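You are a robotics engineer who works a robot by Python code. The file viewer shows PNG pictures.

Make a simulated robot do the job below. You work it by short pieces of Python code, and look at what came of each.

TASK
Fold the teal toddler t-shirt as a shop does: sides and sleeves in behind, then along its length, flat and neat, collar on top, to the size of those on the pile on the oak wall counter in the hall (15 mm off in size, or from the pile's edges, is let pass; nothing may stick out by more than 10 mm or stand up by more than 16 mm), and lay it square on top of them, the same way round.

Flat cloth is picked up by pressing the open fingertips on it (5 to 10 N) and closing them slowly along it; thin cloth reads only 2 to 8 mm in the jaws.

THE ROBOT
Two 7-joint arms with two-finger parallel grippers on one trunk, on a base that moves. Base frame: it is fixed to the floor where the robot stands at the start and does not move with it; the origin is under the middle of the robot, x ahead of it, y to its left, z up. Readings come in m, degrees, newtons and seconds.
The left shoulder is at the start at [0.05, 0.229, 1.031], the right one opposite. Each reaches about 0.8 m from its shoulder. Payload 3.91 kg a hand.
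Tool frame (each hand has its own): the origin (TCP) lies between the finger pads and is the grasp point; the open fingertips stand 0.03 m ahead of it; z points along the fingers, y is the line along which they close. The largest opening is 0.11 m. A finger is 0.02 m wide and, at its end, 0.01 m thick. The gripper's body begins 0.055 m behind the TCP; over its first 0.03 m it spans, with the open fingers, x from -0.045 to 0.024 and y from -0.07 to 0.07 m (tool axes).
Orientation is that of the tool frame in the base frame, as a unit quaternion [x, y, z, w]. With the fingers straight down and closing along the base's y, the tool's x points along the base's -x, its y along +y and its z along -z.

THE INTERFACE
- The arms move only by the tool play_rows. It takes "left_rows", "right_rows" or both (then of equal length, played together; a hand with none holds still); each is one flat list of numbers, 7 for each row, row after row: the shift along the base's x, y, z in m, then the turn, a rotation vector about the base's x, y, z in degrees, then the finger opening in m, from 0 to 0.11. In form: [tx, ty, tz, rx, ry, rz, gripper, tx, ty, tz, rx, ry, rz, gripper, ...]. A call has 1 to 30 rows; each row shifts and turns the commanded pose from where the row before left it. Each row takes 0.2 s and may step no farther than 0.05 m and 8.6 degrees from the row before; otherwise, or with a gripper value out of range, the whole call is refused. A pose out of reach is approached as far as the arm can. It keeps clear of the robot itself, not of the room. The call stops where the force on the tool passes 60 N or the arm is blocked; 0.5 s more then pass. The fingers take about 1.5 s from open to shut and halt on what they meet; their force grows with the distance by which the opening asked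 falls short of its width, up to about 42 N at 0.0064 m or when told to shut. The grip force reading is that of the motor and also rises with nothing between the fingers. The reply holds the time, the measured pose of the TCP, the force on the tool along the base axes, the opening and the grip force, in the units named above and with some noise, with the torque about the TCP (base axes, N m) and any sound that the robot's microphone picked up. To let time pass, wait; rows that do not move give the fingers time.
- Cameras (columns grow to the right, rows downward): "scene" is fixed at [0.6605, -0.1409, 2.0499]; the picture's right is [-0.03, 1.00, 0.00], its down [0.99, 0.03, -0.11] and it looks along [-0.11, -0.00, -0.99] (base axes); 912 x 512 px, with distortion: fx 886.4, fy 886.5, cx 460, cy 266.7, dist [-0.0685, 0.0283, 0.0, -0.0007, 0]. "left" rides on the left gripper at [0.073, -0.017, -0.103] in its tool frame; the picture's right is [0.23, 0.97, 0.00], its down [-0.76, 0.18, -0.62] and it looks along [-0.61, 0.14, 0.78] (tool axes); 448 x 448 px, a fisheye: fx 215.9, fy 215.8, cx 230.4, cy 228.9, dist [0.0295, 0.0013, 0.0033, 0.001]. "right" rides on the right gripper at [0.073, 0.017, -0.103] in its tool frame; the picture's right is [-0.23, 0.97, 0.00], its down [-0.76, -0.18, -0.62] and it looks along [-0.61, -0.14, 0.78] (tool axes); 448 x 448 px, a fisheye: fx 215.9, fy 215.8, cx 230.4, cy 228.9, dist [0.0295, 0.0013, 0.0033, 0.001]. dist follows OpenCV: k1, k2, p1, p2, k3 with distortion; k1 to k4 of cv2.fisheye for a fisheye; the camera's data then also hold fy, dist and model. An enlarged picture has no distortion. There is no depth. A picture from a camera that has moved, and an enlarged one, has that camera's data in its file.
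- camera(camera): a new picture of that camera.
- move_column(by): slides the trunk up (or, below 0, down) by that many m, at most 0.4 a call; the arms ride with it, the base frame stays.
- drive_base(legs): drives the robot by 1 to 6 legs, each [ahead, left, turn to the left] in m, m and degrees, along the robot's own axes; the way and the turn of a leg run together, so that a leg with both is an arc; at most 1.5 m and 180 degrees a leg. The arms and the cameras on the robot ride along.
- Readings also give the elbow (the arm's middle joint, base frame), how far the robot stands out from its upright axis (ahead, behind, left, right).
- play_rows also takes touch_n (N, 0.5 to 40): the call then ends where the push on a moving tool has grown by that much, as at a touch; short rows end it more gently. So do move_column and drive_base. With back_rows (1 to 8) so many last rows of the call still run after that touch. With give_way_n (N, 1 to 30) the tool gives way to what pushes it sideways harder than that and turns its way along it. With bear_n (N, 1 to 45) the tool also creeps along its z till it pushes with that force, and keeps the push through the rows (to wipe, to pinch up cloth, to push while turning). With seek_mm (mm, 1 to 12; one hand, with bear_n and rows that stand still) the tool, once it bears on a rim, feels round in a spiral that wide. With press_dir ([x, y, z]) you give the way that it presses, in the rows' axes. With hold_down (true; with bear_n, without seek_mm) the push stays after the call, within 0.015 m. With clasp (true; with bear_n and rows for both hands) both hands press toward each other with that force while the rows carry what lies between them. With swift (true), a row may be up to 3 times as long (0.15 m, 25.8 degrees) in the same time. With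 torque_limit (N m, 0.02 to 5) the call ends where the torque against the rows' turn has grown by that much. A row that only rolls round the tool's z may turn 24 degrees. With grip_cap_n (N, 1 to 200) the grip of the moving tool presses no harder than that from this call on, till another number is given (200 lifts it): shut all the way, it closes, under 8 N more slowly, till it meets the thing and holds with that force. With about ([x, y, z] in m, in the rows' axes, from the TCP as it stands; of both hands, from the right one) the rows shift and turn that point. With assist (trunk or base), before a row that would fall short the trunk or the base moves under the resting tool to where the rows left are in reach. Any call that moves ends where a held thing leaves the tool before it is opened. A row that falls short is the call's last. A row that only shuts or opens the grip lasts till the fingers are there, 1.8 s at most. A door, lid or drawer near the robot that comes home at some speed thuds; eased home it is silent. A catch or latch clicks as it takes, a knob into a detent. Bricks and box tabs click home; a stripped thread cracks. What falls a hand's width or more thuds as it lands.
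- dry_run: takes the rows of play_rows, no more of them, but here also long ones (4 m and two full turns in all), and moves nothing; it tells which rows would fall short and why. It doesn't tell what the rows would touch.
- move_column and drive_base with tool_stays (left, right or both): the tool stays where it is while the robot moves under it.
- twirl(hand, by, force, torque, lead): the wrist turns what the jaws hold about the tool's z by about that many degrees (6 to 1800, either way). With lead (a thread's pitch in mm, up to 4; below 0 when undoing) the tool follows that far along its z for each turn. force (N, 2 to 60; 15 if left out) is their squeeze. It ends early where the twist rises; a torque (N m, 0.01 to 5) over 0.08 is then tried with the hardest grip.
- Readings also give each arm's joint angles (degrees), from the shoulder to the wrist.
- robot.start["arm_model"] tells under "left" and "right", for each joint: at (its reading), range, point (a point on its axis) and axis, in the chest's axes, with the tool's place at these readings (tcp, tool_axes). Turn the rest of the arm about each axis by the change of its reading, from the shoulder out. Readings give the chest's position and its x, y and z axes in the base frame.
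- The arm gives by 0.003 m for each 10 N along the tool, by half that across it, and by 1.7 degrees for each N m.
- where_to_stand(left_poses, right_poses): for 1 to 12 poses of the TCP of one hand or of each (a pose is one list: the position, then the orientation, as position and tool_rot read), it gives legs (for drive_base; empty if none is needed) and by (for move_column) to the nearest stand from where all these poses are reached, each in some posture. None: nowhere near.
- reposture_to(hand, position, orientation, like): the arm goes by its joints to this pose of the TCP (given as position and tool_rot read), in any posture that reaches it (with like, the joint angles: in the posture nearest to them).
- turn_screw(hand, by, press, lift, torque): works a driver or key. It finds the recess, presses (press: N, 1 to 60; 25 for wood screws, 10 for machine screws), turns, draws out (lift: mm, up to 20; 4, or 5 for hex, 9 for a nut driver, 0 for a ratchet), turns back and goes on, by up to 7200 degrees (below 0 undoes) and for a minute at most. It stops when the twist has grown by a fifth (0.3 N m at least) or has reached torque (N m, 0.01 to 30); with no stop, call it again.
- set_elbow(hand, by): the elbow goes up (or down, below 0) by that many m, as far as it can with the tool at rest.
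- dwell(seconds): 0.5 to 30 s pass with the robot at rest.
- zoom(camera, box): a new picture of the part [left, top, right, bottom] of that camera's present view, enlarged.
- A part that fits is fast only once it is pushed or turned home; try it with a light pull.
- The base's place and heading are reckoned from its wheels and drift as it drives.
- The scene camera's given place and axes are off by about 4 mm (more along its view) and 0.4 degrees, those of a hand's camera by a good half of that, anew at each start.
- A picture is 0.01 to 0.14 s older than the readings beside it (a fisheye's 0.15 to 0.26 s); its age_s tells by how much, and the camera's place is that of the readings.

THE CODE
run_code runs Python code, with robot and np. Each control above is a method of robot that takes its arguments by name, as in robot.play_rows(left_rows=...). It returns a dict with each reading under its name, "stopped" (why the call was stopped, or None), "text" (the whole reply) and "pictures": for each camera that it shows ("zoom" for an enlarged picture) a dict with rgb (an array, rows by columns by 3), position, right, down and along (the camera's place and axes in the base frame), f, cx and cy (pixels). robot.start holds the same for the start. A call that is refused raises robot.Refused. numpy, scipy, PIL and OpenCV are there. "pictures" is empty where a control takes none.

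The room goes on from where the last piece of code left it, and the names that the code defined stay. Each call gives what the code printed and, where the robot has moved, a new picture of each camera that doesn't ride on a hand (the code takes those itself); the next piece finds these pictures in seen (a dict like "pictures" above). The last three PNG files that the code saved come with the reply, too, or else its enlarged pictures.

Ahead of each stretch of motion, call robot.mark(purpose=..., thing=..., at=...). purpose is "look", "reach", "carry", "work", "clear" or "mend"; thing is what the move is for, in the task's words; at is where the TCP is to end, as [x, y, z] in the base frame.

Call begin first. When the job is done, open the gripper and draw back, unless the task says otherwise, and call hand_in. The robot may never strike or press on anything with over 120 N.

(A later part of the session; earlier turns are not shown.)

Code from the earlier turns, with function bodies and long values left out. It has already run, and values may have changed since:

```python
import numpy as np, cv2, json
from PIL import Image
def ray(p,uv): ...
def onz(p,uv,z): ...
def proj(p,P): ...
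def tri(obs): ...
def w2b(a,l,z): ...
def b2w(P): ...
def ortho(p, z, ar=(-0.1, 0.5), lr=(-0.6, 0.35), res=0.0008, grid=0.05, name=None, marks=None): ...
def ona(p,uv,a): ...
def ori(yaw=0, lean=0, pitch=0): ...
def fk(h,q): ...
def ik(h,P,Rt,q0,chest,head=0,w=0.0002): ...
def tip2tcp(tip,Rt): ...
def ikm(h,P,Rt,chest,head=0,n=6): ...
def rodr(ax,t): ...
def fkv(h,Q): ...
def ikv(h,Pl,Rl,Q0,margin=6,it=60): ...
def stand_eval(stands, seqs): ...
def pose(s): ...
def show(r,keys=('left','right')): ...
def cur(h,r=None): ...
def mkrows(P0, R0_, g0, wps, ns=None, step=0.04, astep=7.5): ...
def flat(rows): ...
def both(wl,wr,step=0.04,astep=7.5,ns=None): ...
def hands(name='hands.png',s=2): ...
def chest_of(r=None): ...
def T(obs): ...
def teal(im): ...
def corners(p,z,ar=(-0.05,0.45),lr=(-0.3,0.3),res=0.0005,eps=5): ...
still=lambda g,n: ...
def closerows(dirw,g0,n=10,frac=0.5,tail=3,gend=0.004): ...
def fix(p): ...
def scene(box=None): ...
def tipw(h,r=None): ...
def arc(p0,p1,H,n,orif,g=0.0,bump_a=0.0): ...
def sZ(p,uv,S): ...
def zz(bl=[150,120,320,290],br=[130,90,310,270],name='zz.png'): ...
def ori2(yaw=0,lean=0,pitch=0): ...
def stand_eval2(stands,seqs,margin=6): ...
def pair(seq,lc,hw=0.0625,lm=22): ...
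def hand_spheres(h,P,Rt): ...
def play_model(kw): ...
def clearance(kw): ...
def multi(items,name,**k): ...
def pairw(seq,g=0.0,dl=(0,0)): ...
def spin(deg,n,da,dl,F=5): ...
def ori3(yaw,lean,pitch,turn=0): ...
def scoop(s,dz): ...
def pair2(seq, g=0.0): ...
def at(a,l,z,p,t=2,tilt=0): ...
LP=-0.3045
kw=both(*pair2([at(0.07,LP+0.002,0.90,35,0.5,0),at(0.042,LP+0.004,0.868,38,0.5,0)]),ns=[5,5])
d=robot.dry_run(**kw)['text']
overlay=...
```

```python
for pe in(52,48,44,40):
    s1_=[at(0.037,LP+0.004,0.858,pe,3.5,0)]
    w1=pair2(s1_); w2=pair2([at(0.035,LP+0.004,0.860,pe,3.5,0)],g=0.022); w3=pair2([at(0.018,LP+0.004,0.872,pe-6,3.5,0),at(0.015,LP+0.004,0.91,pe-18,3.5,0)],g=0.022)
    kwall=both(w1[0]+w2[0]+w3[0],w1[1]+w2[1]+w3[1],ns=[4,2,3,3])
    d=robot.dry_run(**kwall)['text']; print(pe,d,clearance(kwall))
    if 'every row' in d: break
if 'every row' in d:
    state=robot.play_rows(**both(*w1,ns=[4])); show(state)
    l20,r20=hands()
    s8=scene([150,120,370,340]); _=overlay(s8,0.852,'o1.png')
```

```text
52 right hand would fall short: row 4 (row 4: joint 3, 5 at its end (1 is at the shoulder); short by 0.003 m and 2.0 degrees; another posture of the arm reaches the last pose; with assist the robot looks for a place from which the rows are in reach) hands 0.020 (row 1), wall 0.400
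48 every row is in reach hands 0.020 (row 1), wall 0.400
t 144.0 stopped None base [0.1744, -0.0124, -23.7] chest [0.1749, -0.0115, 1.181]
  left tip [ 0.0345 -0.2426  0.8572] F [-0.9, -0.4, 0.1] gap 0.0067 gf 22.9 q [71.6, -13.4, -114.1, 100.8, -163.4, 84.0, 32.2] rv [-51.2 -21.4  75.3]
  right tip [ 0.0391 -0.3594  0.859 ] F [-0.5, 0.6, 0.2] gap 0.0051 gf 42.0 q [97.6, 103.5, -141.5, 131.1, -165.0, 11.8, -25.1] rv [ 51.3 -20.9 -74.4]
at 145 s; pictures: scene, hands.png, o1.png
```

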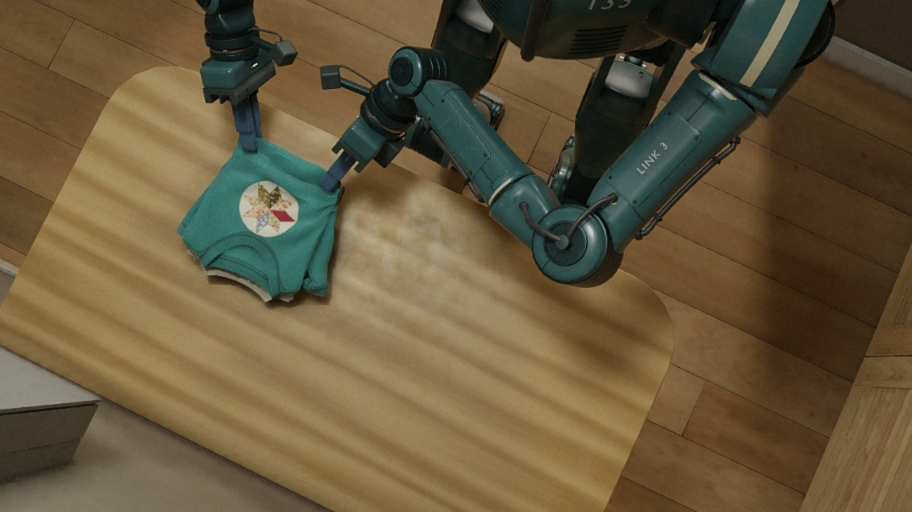

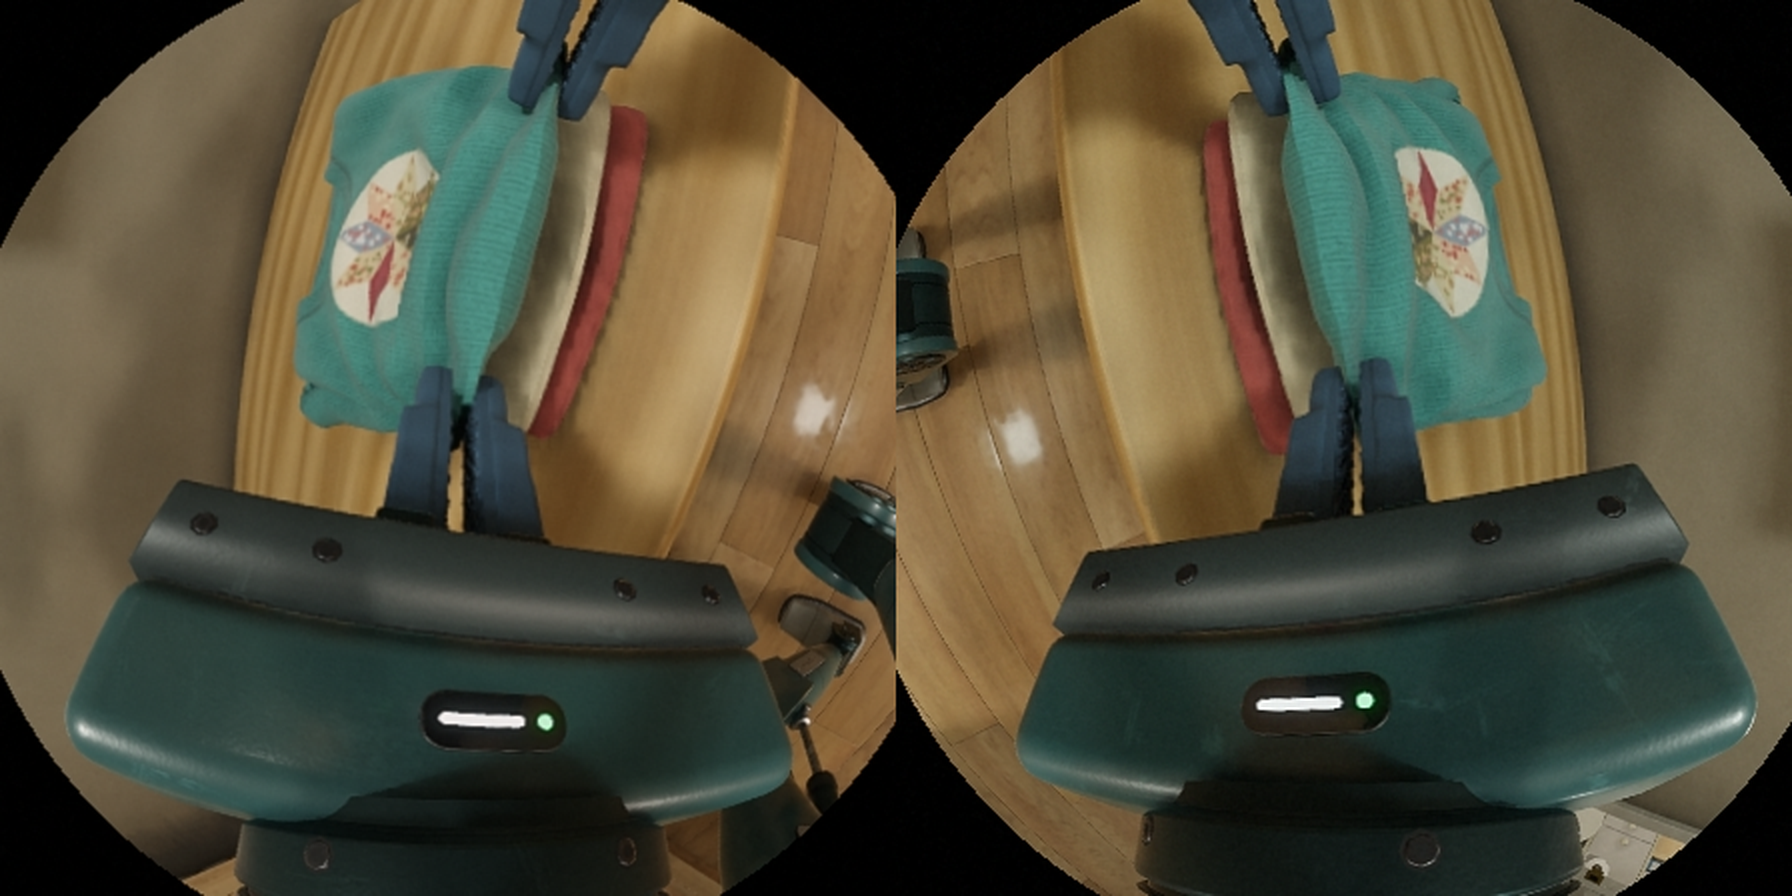

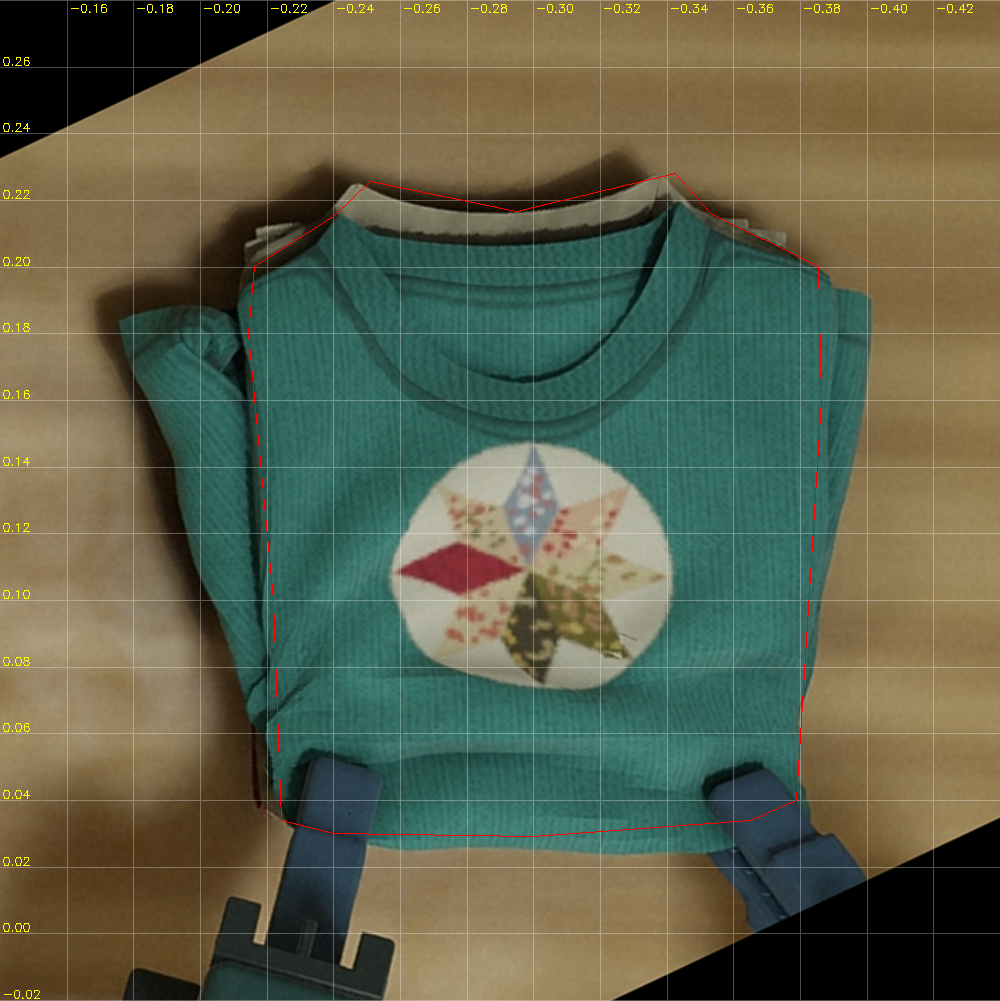

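```python
show(state)
w2=pair2([at(0.036,LP+0.004,0.860,47,3.5,0)],g=0.02); w3=pair2([at(0.020,LP+0.004,0.871,42,3.5,0),at(0.018,LP+0.004,0.905,32,3.5,0),at(0.03,LP+0.004,0.935,22,3.5,0)],g=0.022)
kw=both(w2[0]+w3[0],w2[1]+w3[1],ns=[3,3,3,3])
d=robot.dry_run(**kw)['text']; print(d,clearance(kw))
if 'every row' in d:
    robot.mark(purpose='clear',thing='folded teal t-shirt',at=list(w2b(0.02,-0.23,0.96)))
    state=robot.play_rows(**kw); show(state)
    l21,r21=hands()
    s9=scene([170,125,360,315]); _=overlay(s9,0.852,'o1.png')
    l21z,r21z=zz([150,70,330,250],[150,70,330,250])
```

```text
t 144.0 stopped None base [0.1744, -0.0124, -23.7] chest [0.1749, -0.0115, 1.181]
  left tip [ 0.0345 -0.2426  0.8572] F [-0.9, -0.4, 0.1] gap 0.0067 gf 22.9 q [71.6, -13.4, -114.1, 100.8, -163.4, 84.0, 32.2] rv [-51.2 -21.4  75.3]
  right tip [ 0.0391 -0.3594  0.859 ] F [-0.5, 0.6, 0.2] gap 0.0051 gf 42.0 q [97.6, 103.5, -141.5, 131.1, -165.0, 11.8, -25.1] rv [ 51.3 -20.9 -74.4]
every row is in reach hands 0.020 (row 1), wall 0.374
t 148.0 stopped None base [0.1744, -0.0124, -23.7] chest [0.175, -0.0116, 1.1809]
  left tip [ 0.0277 -0.2422  0.9346] F [-0.8, 0.3, -0.7] gap 0.0227 gf 0.0 q [76.6, -6.5, -90.9, 103.5, -130.4, 80.5, 17.3] rv [-33.4  -0.8  84. ]
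  right tip [ 0.0328 -0.3587  0.9354] F [0.2, 0.7, -0.1] gap 0.0202 gf 0.1 q [68.6, 99.8, -83.2, 133.0, -89.1, 48.0, -64.3] rv [ 32.9  -0.4 -83.3]
at 148 s; pictures: scene, hands.png, o1.png, zz.png
```

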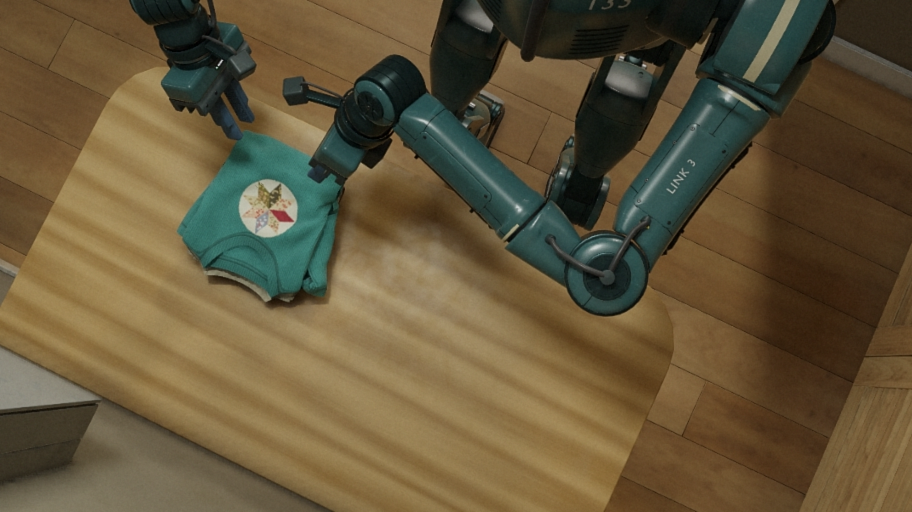

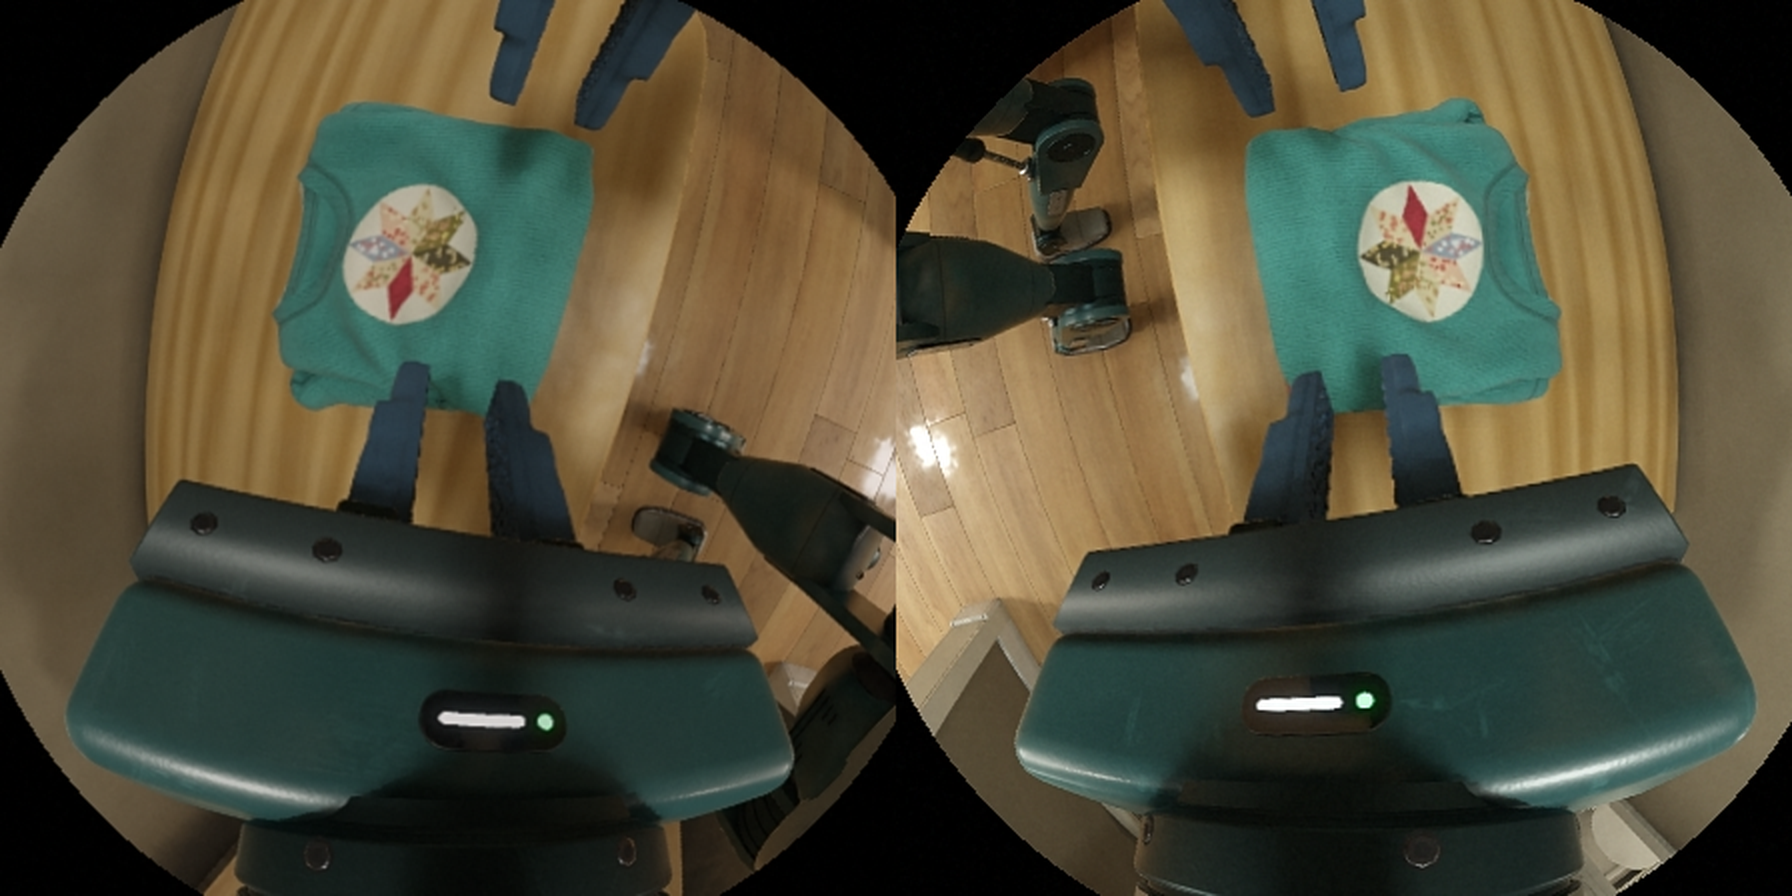

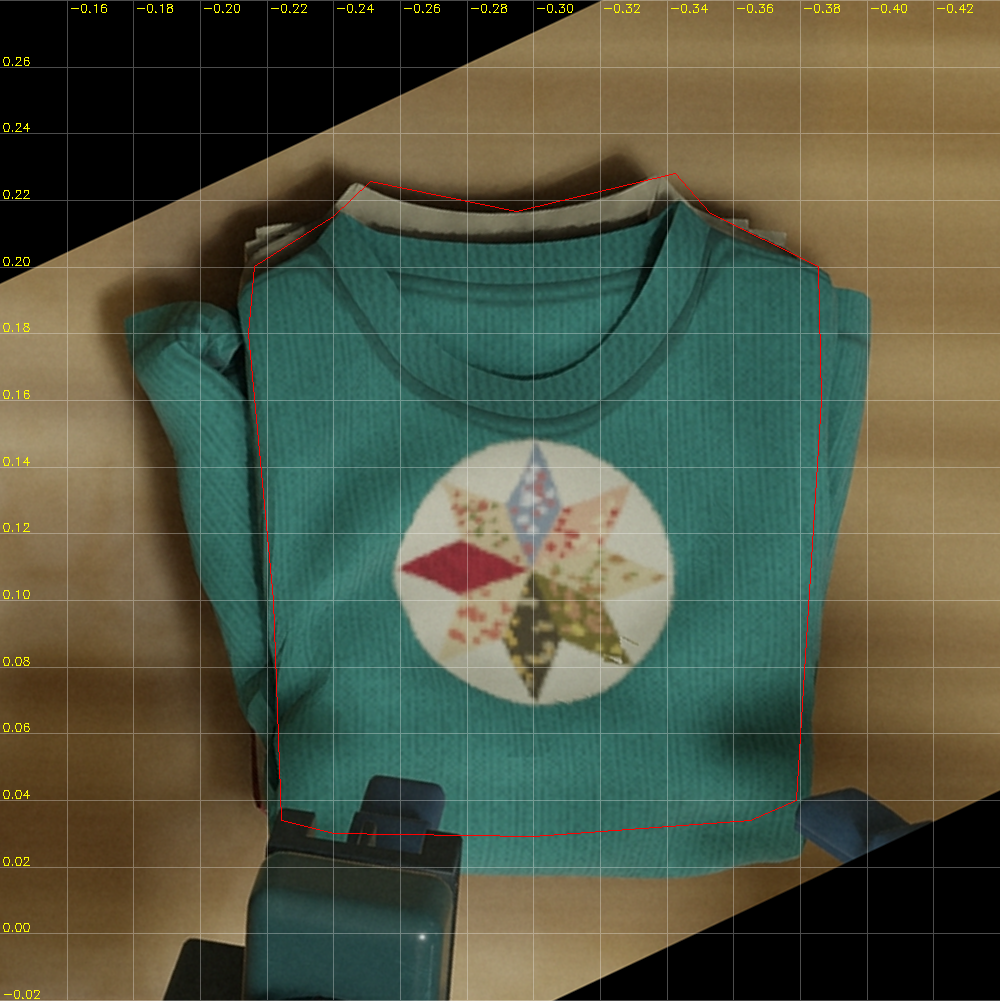

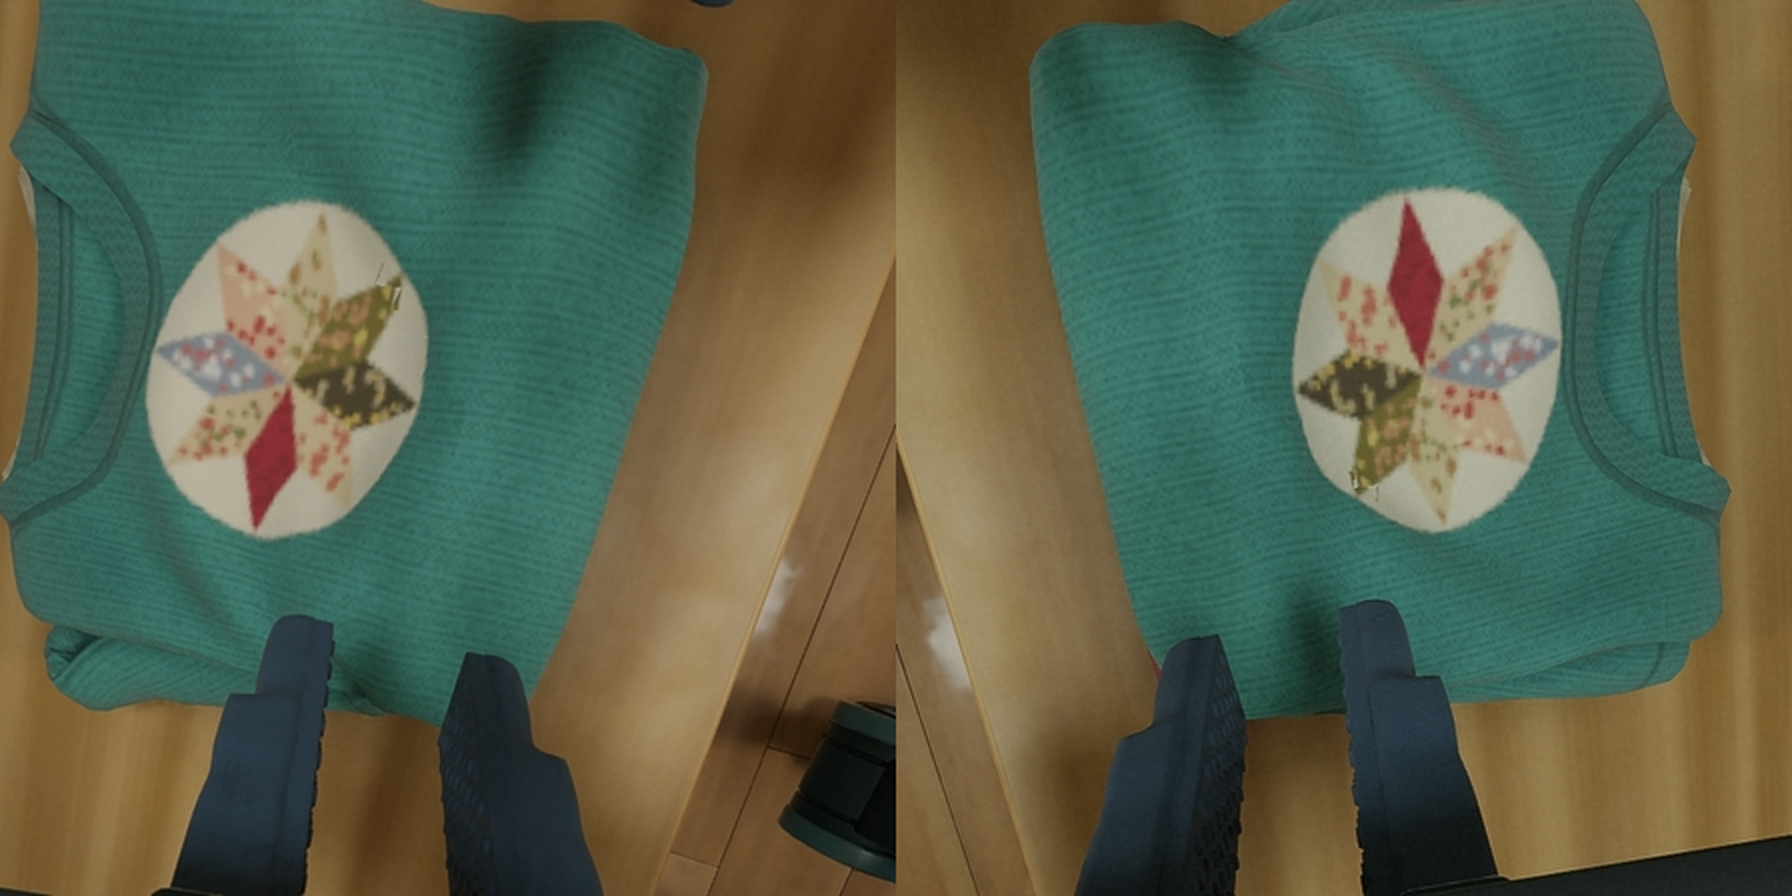

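```python
show(state)
s=scene([170,125,360,315])
overlay(s,0.852,'ov.png')
l,r=hands()
```

```text
t 148.0 stopped None base [0.1744, -0.0124, -23.7] chest [0.175, -0.0116, 1.1809]
  left tip [ 0.0277 -0.2422  0.9346] F [-0.8, 0.3, -0.7] gap 0.0227 gf 0.0 q [76.6, -6.5, -90.9, 103.5, -130.4, 80.5, 17.3] rv [-33.4  -0.8  84. ]
  right tip [ 0.0328 -0.3587  0.9354] F [0.2, 0.7, -0.1] gap 0.0202 gf 0.1 q [68.6, 99.8, -83.2, 133.0, -89.1, 48.0, -64.3] rv [ 32.9  -0.4 -83.3]
at 148 s; pictures: ov.png, hands.png
```

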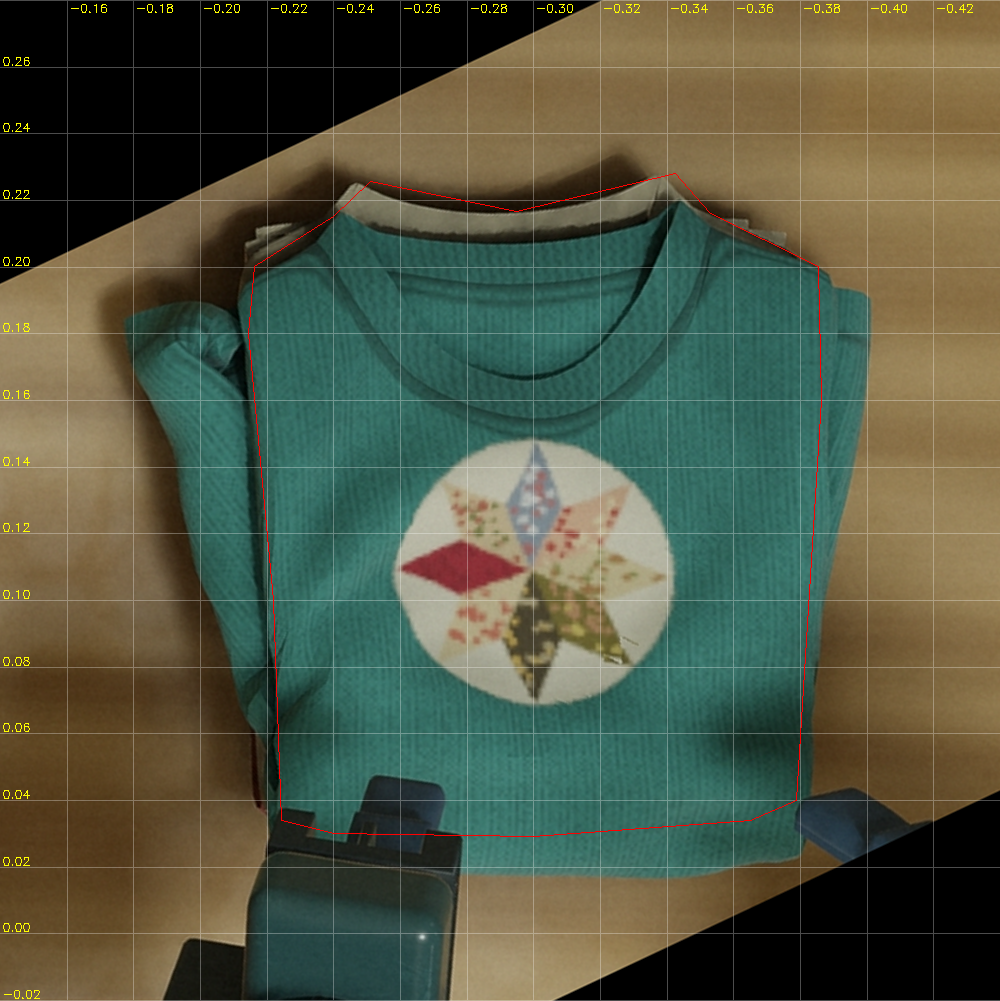

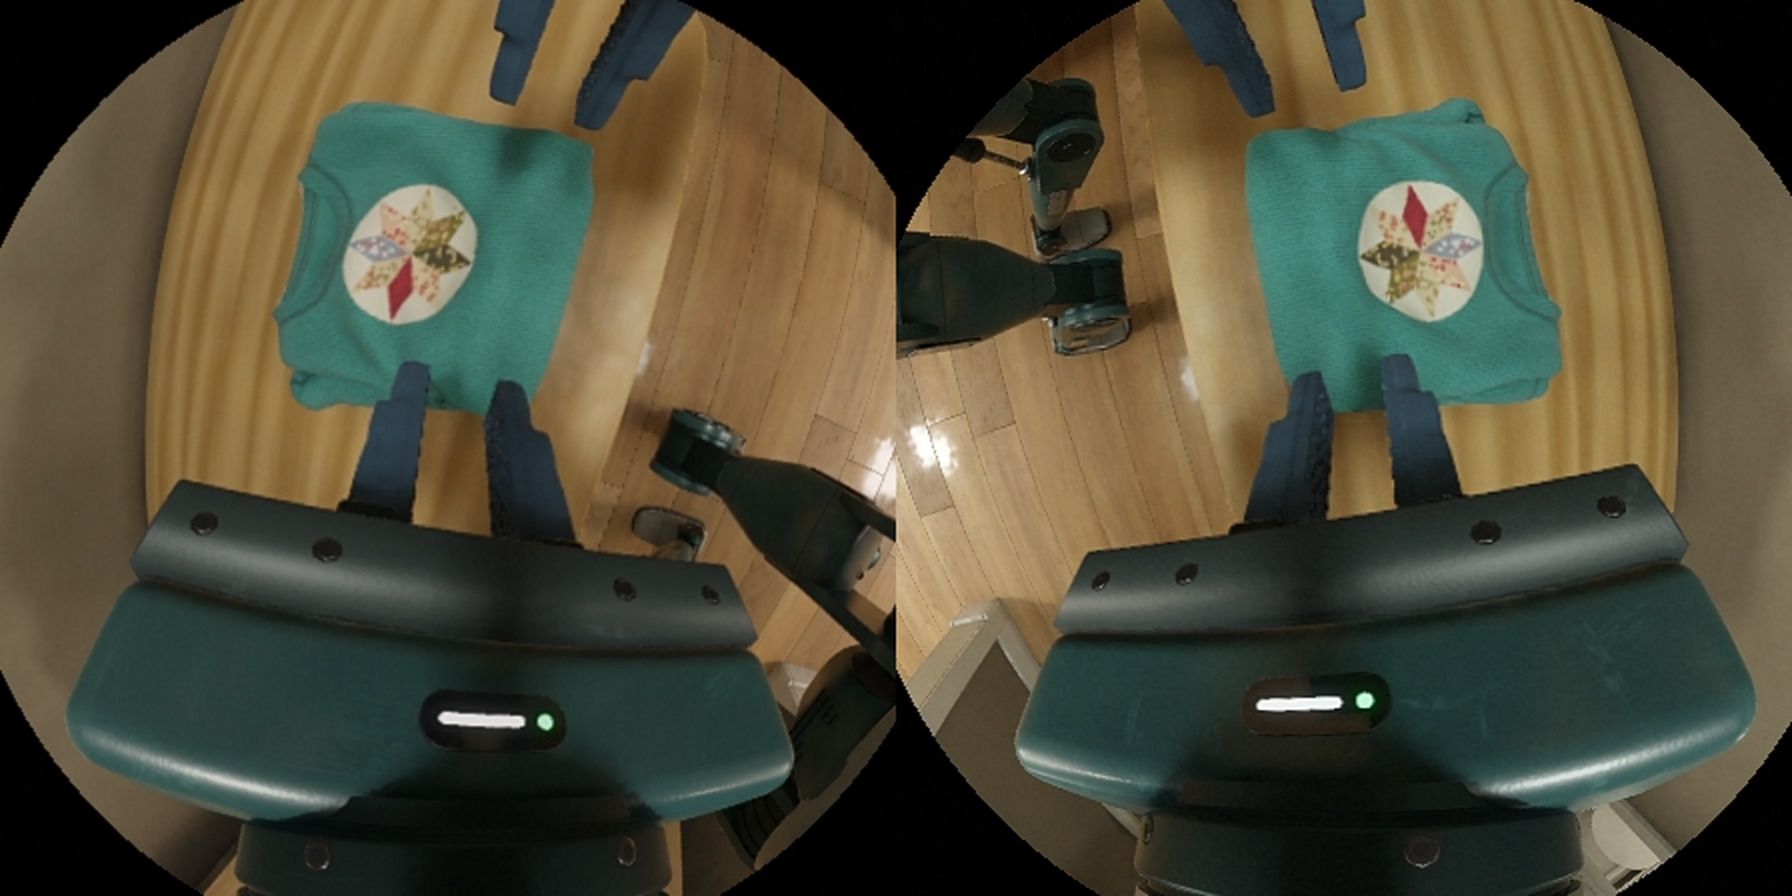

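```python
p=scene()
print(proj(p,np.array([w2b(0.18,-0.2,0.85),w2b(0.18,-0.39,0.85),w2b(0.03,-0.2,0.85)])))
Image.fromarray(p['rgb']).resize((1824,1024),Image.LANCZOS).save('full.png')
c=proj(p,np.array([w2b(0.15,-0.21,0.85)]))[0]
sL=scene([int(c[0]-60),int(c[1]-45),int(c[0]+60),int(c[1]+45)])
ortho(sL,0.85,(0.09,0.23),(-0.27,-0.15),0.00014,0.02,'lobeL.png')
za,zb=zz([125,140,215,230],[240,35,330,125])
```

```text
[[310.4781 286.4554]
 [187.3644 227.7868]
 [358.6764 188.3145]]
at 148 s; pictures: full.png, lobeL.png, zz.png
```

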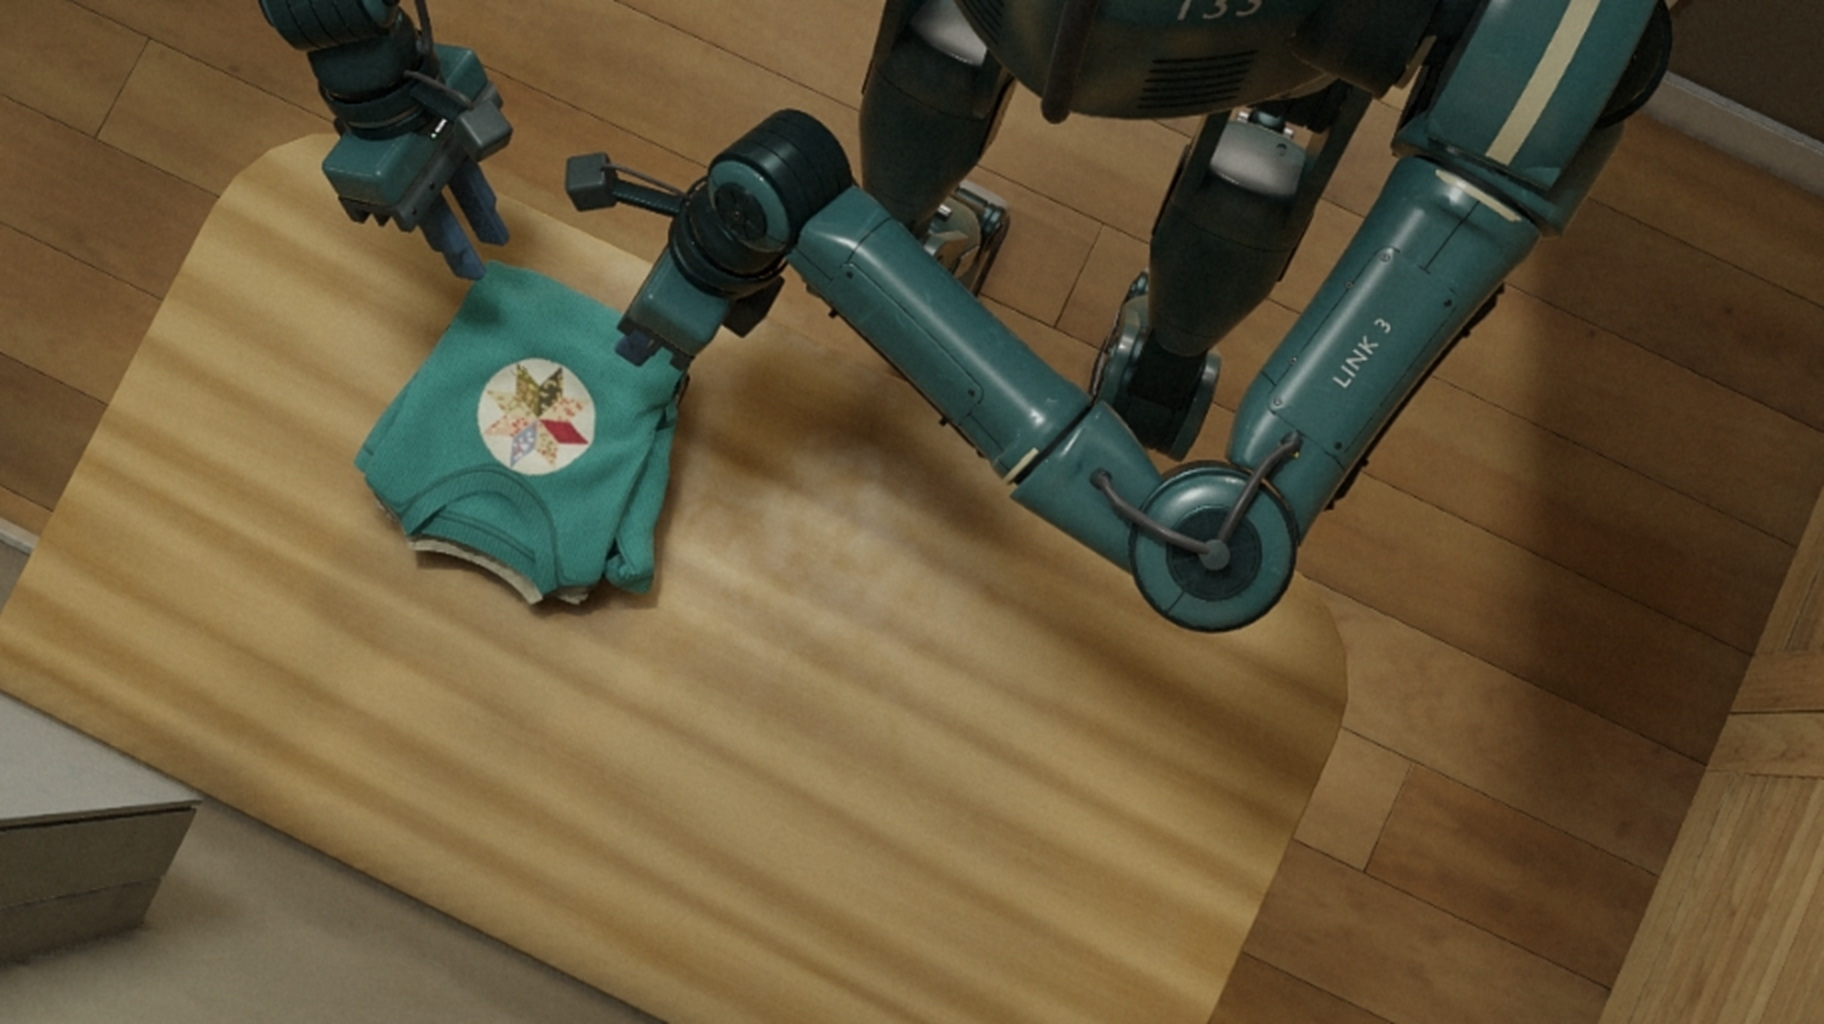

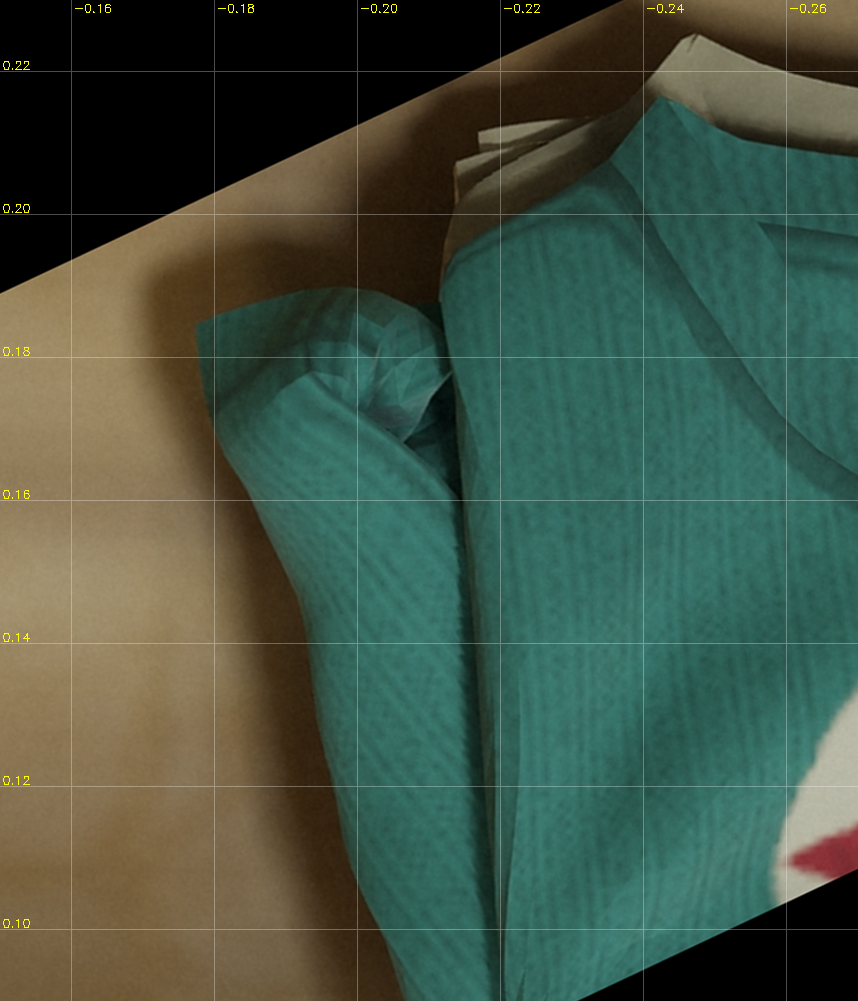

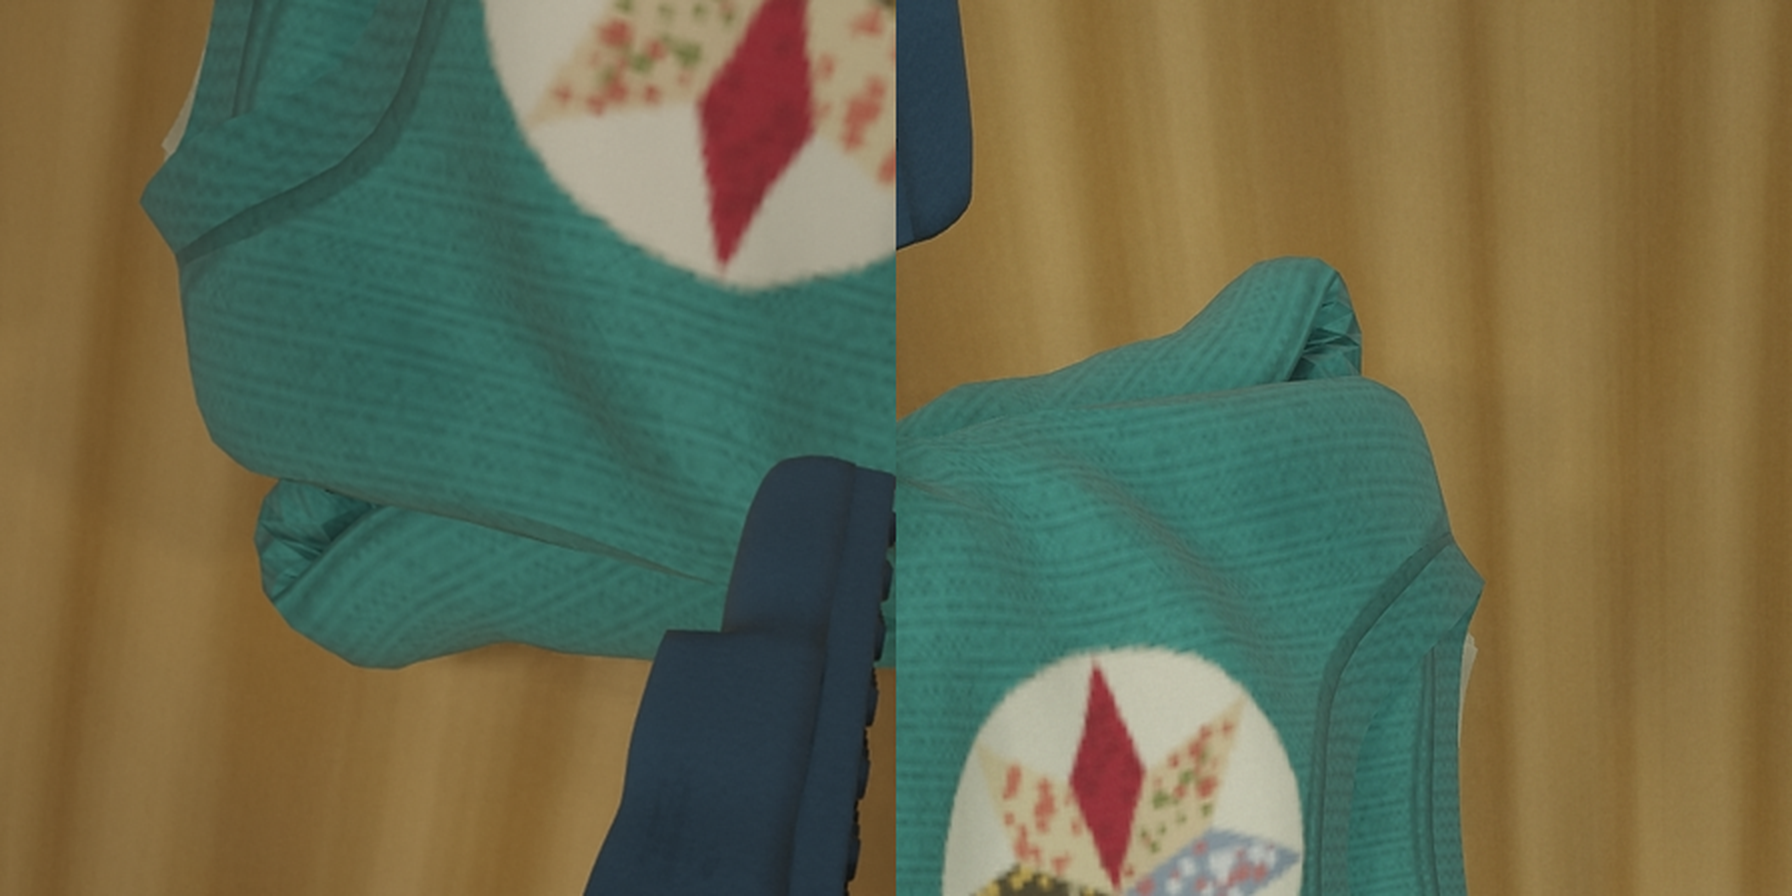

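```python
def sO(p,px,z,a1,l1,res): 
    return proj(p,w2b(a1-px[1]*res,l1-px[0]*res,z))[0]
F={'collar tip':((667,97),(141,200),(588,582)),'junction':((610,160),(180,256),(555,535)),'notch':((404,442),(335,527),(409,345)),'seam apex':((312,373),(290,590),(437,272)),'red tip':((775,862),(721,268),(198,655)),'shoulder':((447,262),(213,441),(505,395))}
for k,(a_,b_,c_) in F.items():
    oS=(sL,sO(sL,a_,0.85,0.23,-0.15,0.00014)); oL=(za,sZ(za,b_,896)); oR=(zb,sZ(zb,c_,896))
    print(k, T([oS,oL,oR]), T([oL,oR])[0])
print(robot.start['arm_model']['right']['range'],robot.start['arm_model']['left']['range'])
```

```text
collar tip (array([ 0.2161, -0.2471,  0.8335]), [array([ 1.3, -2.5]), array([-19.9,   0.9]), array([-11.8,   8.8])]) [ 0.2049 -0.2496  0.8454]
junction (array([ 0.2068, -0.2391,  0.8349]), [array([ 0.5, -4.2]), array([-20.5,   5.3]), array([-11.5,  11.9])]) [ 0.1903 -0.2437  0.8532]
notch (array([ 0.1671, -0.2077,  0.8439]), [array([ 1.7, -3.3]), array([-20.3,   2.1]), array([-12.2,  11.7])]) [ 0.1574 -0.2125  0.8564]
seam apex (array([ 0.1766, -0.1952,  0.8412]), [array([ 2.4, -3.8]), array([-22. ,   2.7]), array([-13.3,  14. ])]) [ 0.1644 -0.2016  0.8562]
red tip (array([ 0.1083, -0.258 ,  0.851 ]), [array([ 3. , -3.7]), array([-23. ,  -1.1]), array([-11.9,   8.1])]) [ 0.103  -0.2595  0.8601]
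shoulder (array([ 0.1926, -0.2146,  0.84  ]), [array([ 1.1, -2.7]), array([-18. ,   2.3]), array([-11. ,  10.3])]) [ 0.1825 -0.2187  0.8517]
[[-66.0, 170.0], [-23.0, 147.0], [-147.0, 147.0], [2.0, 144.0], [-164.0, 164.0], [-115.0, 115.0], [-172.0, 172.0]] [[-66.0, 170.0], [-23.0, 147.0], [-147.0, 147.0], [2.0, 144.0], [-164.0, 164.0], [-115.0, 115.0], [-172.0, 172.0]]
at 148 s; pictures: none, as the robot has not moved
```

```python
def ikseq(h,seq,q0=None,margin=4):
    C=np.array(state['chest_position']) if 'chest_position' in state else None
    return C
print([k for k in state.keys()])
wl=[((0.10,-0.18,0.94),ori2(150,18,10),0.024),((0.19,-0.12,0.90),ori2(225,15,0),0.024)]
wr=[((0.10,-0.33,0.935),ori2(-90,-21,15),0.024),((0.17,-0.28,0.915),ori2(-90,-20,8),0.024)]
kw=both(wl,wr); print(len(kw['left_rows'])//7,clearance(kw)); print(robot.dry_run(**kw)['text'])
def posecl(L,R):
    a,ra=hand_spheres('left',tip2tcp(w2b(*L[0]),L[1]),L[1]); b,rb=hand_spheres('right',tip2tcp(w2b(*R[0]),R[1]),R[1])
    return round(float((np.linalg.norm(a[:,None]-b[None],axis=2)-ra[:,None]-rb[None]).min()),3), round(float((a[:,2]-ra)[:7].min()),3), round(float((b[:,2]-rb)[:7].min()),3)
Rp=((0.158,-0.292,0.905),ori2(-90,-50,20))
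for y,le,pi in [(225,15,0),(225,25,0),(200,35,-10),(200,35,0),(225,35,0),(225,35,-10),(180,40,0),(250,30,0)]:
    print(y,le,pi,posecl(((0.185,-0.268,0.845),ori2(y,le,pi)),Rp),posecl(((0.175,-0.195,0.845),ori2(y,le,pi)),Rp))
print(posecl(((0.19,-0.12,0.90),ori2(225,15,0)),((0.195,-0.228,0.845),ori2(-90,-10,0))))
print(posecl(((0.19,-0.10,0.88),ori2(225,20,0)),((0.195,-0.228,0.845),ori2(-90,-15,0))))
```

```text
['stopped', 'text', 'time_s', 'left_position', 'left_tool_rot', 'left_force', 'left_torque', 'left_finger_gap', 'left_grasp_force', 'left_joint angles', 'left_elbow', 'right_position', 'right_tool_rot', 'right_force', 'right_torque', 'right_finger_gap', 'right_grasp_force', 'right_joint angles', 'right_elbow', "left joints allow a turn about the tool's z of", "right joints allow a turn about the tool's z of", 'trunk travel left (down, up)', 'robot x, y, heading', 'stands out', 'chest position', 'chest axes', 'pictures']
20 hands 0.025 (row 1), wall 0.185
every row is in reach
225 15 0 (0.019, 0.91, 0.923) (0.08, 0.91, 0.923)
225 25 0 (0.034, 0.898, 0.923) (0.098, 0.898, 0.923)
200 35 -10 (0.048, 0.879, 0.923) (0.106, 0.879, 0.923)
200 35 0 (0.042, 0.877, 0.923) (0.102, 0.877, 0.923)
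225 35 0 (0.046, 0.884, 0.923) (0.105, 0.884, 0.923)
225 35 -10 (0.048, 0.888, 0.923) (0.106, 0.888, 0.923)
180 40 0 (0.041, 0.866, 0.923) (0.106, 0.866, 0.923)
250 30 0 (0.04, 0.9, 0.923) (0.103, 0.9, 0.923)
(-0.006, 0.965, 0.912)
(0.038, 0.94, 0.909)
at 148 s; pictures: scene
```

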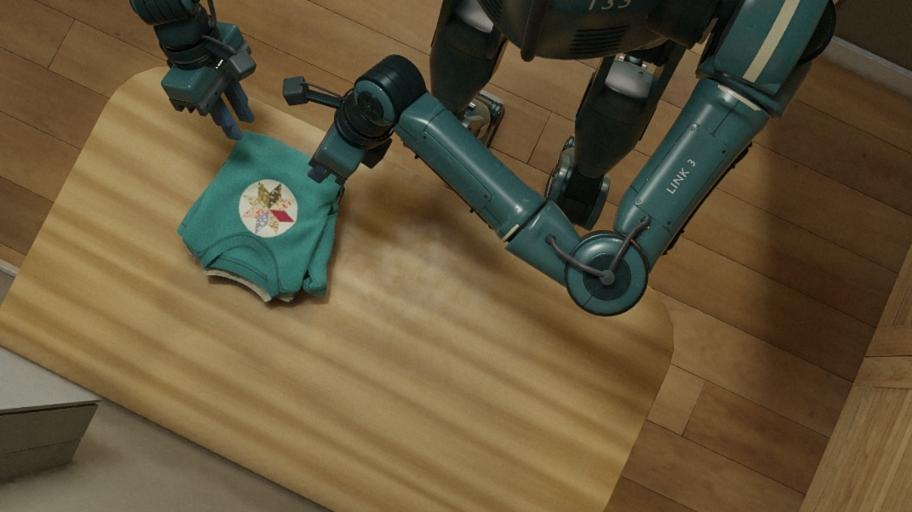

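```python
wl=[((0.10,-0.17,0.93),ori2(150,20,10),0.024),((0.20,-0.10,0.885),ori2(225,20,0),0.024)]
wr=[((0.10,-0.32,0.93),ori2(-90,-18,14),0.024),((0.19,-0.235,0.89),ori2(-90,-12,0),0.024)]
wl2=wl+[((0.20,-0.10,0.885),ori2(225,20,0),0.024),((0.175,-0.195,0.845),ori2(225,10,-8),0.024),((0.188,-0.272,0.845),ori2(200,32,-8),0.0)]
wr2=wr+[((0.195,-0.228,0.84),ori2(-90,-12,0),0.024),((0.158,-0.292,0.905),ori2(-90,-50,20),0),((0.158,-0.292,0.905),ori2(-90,-50,20),0)]
kw=both(wl2,wr2,ns=[4,4,2,4,4]); print(clearance(kw)); print(robot.dry_run(**kw)['text'])
kw=both(wl,wr,astep=8.2); print(len(kw['left_rows'])//7,clearance(kw)); d=robot.dry_run(**kw)['text']; print(d)
if d.startswith('every row'):
    robot.mark(purpose='mend',thing='teal t-shirt: left hem flap that sticks out',at=list(tip2tcp(w2b(*wl[-1][0]),wl[-1][1])))
    state=robot.play_rows(**kw); show(state)
    l22,r22=hands()
```

```text
hands 0.030 (row 10), wall 0.148
every row is in reach
18 hands 0.025 (row 1), wall 0.175
every row is in reach
t 152.1 stopped None base [0.1744, -0.0124, -23.7] chest [0.1747, -0.0115, 1.181]
  left tip [ 0.1995 -0.1007  0.8844] F [-0.6, 0.1, 0.2] gap 0.0227 gf 0.0 q [59.8, 6.5, -58.4, 72.0, -115.9, 87.2, 98.4] rv [  -9.9  -23.6 -133.4]
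  right tip [ 0.1891 -0.235   0.889 ] F [0.3, 0.7, -0.2] gap 0.0243 gf 0.0 q [74.5, 44.0, -81.5, 89.6, -92.6, 79.2, -46.4] rv [  9.5   9.3 -89.3]
at 152 s; pictures: scene, hands.png
```

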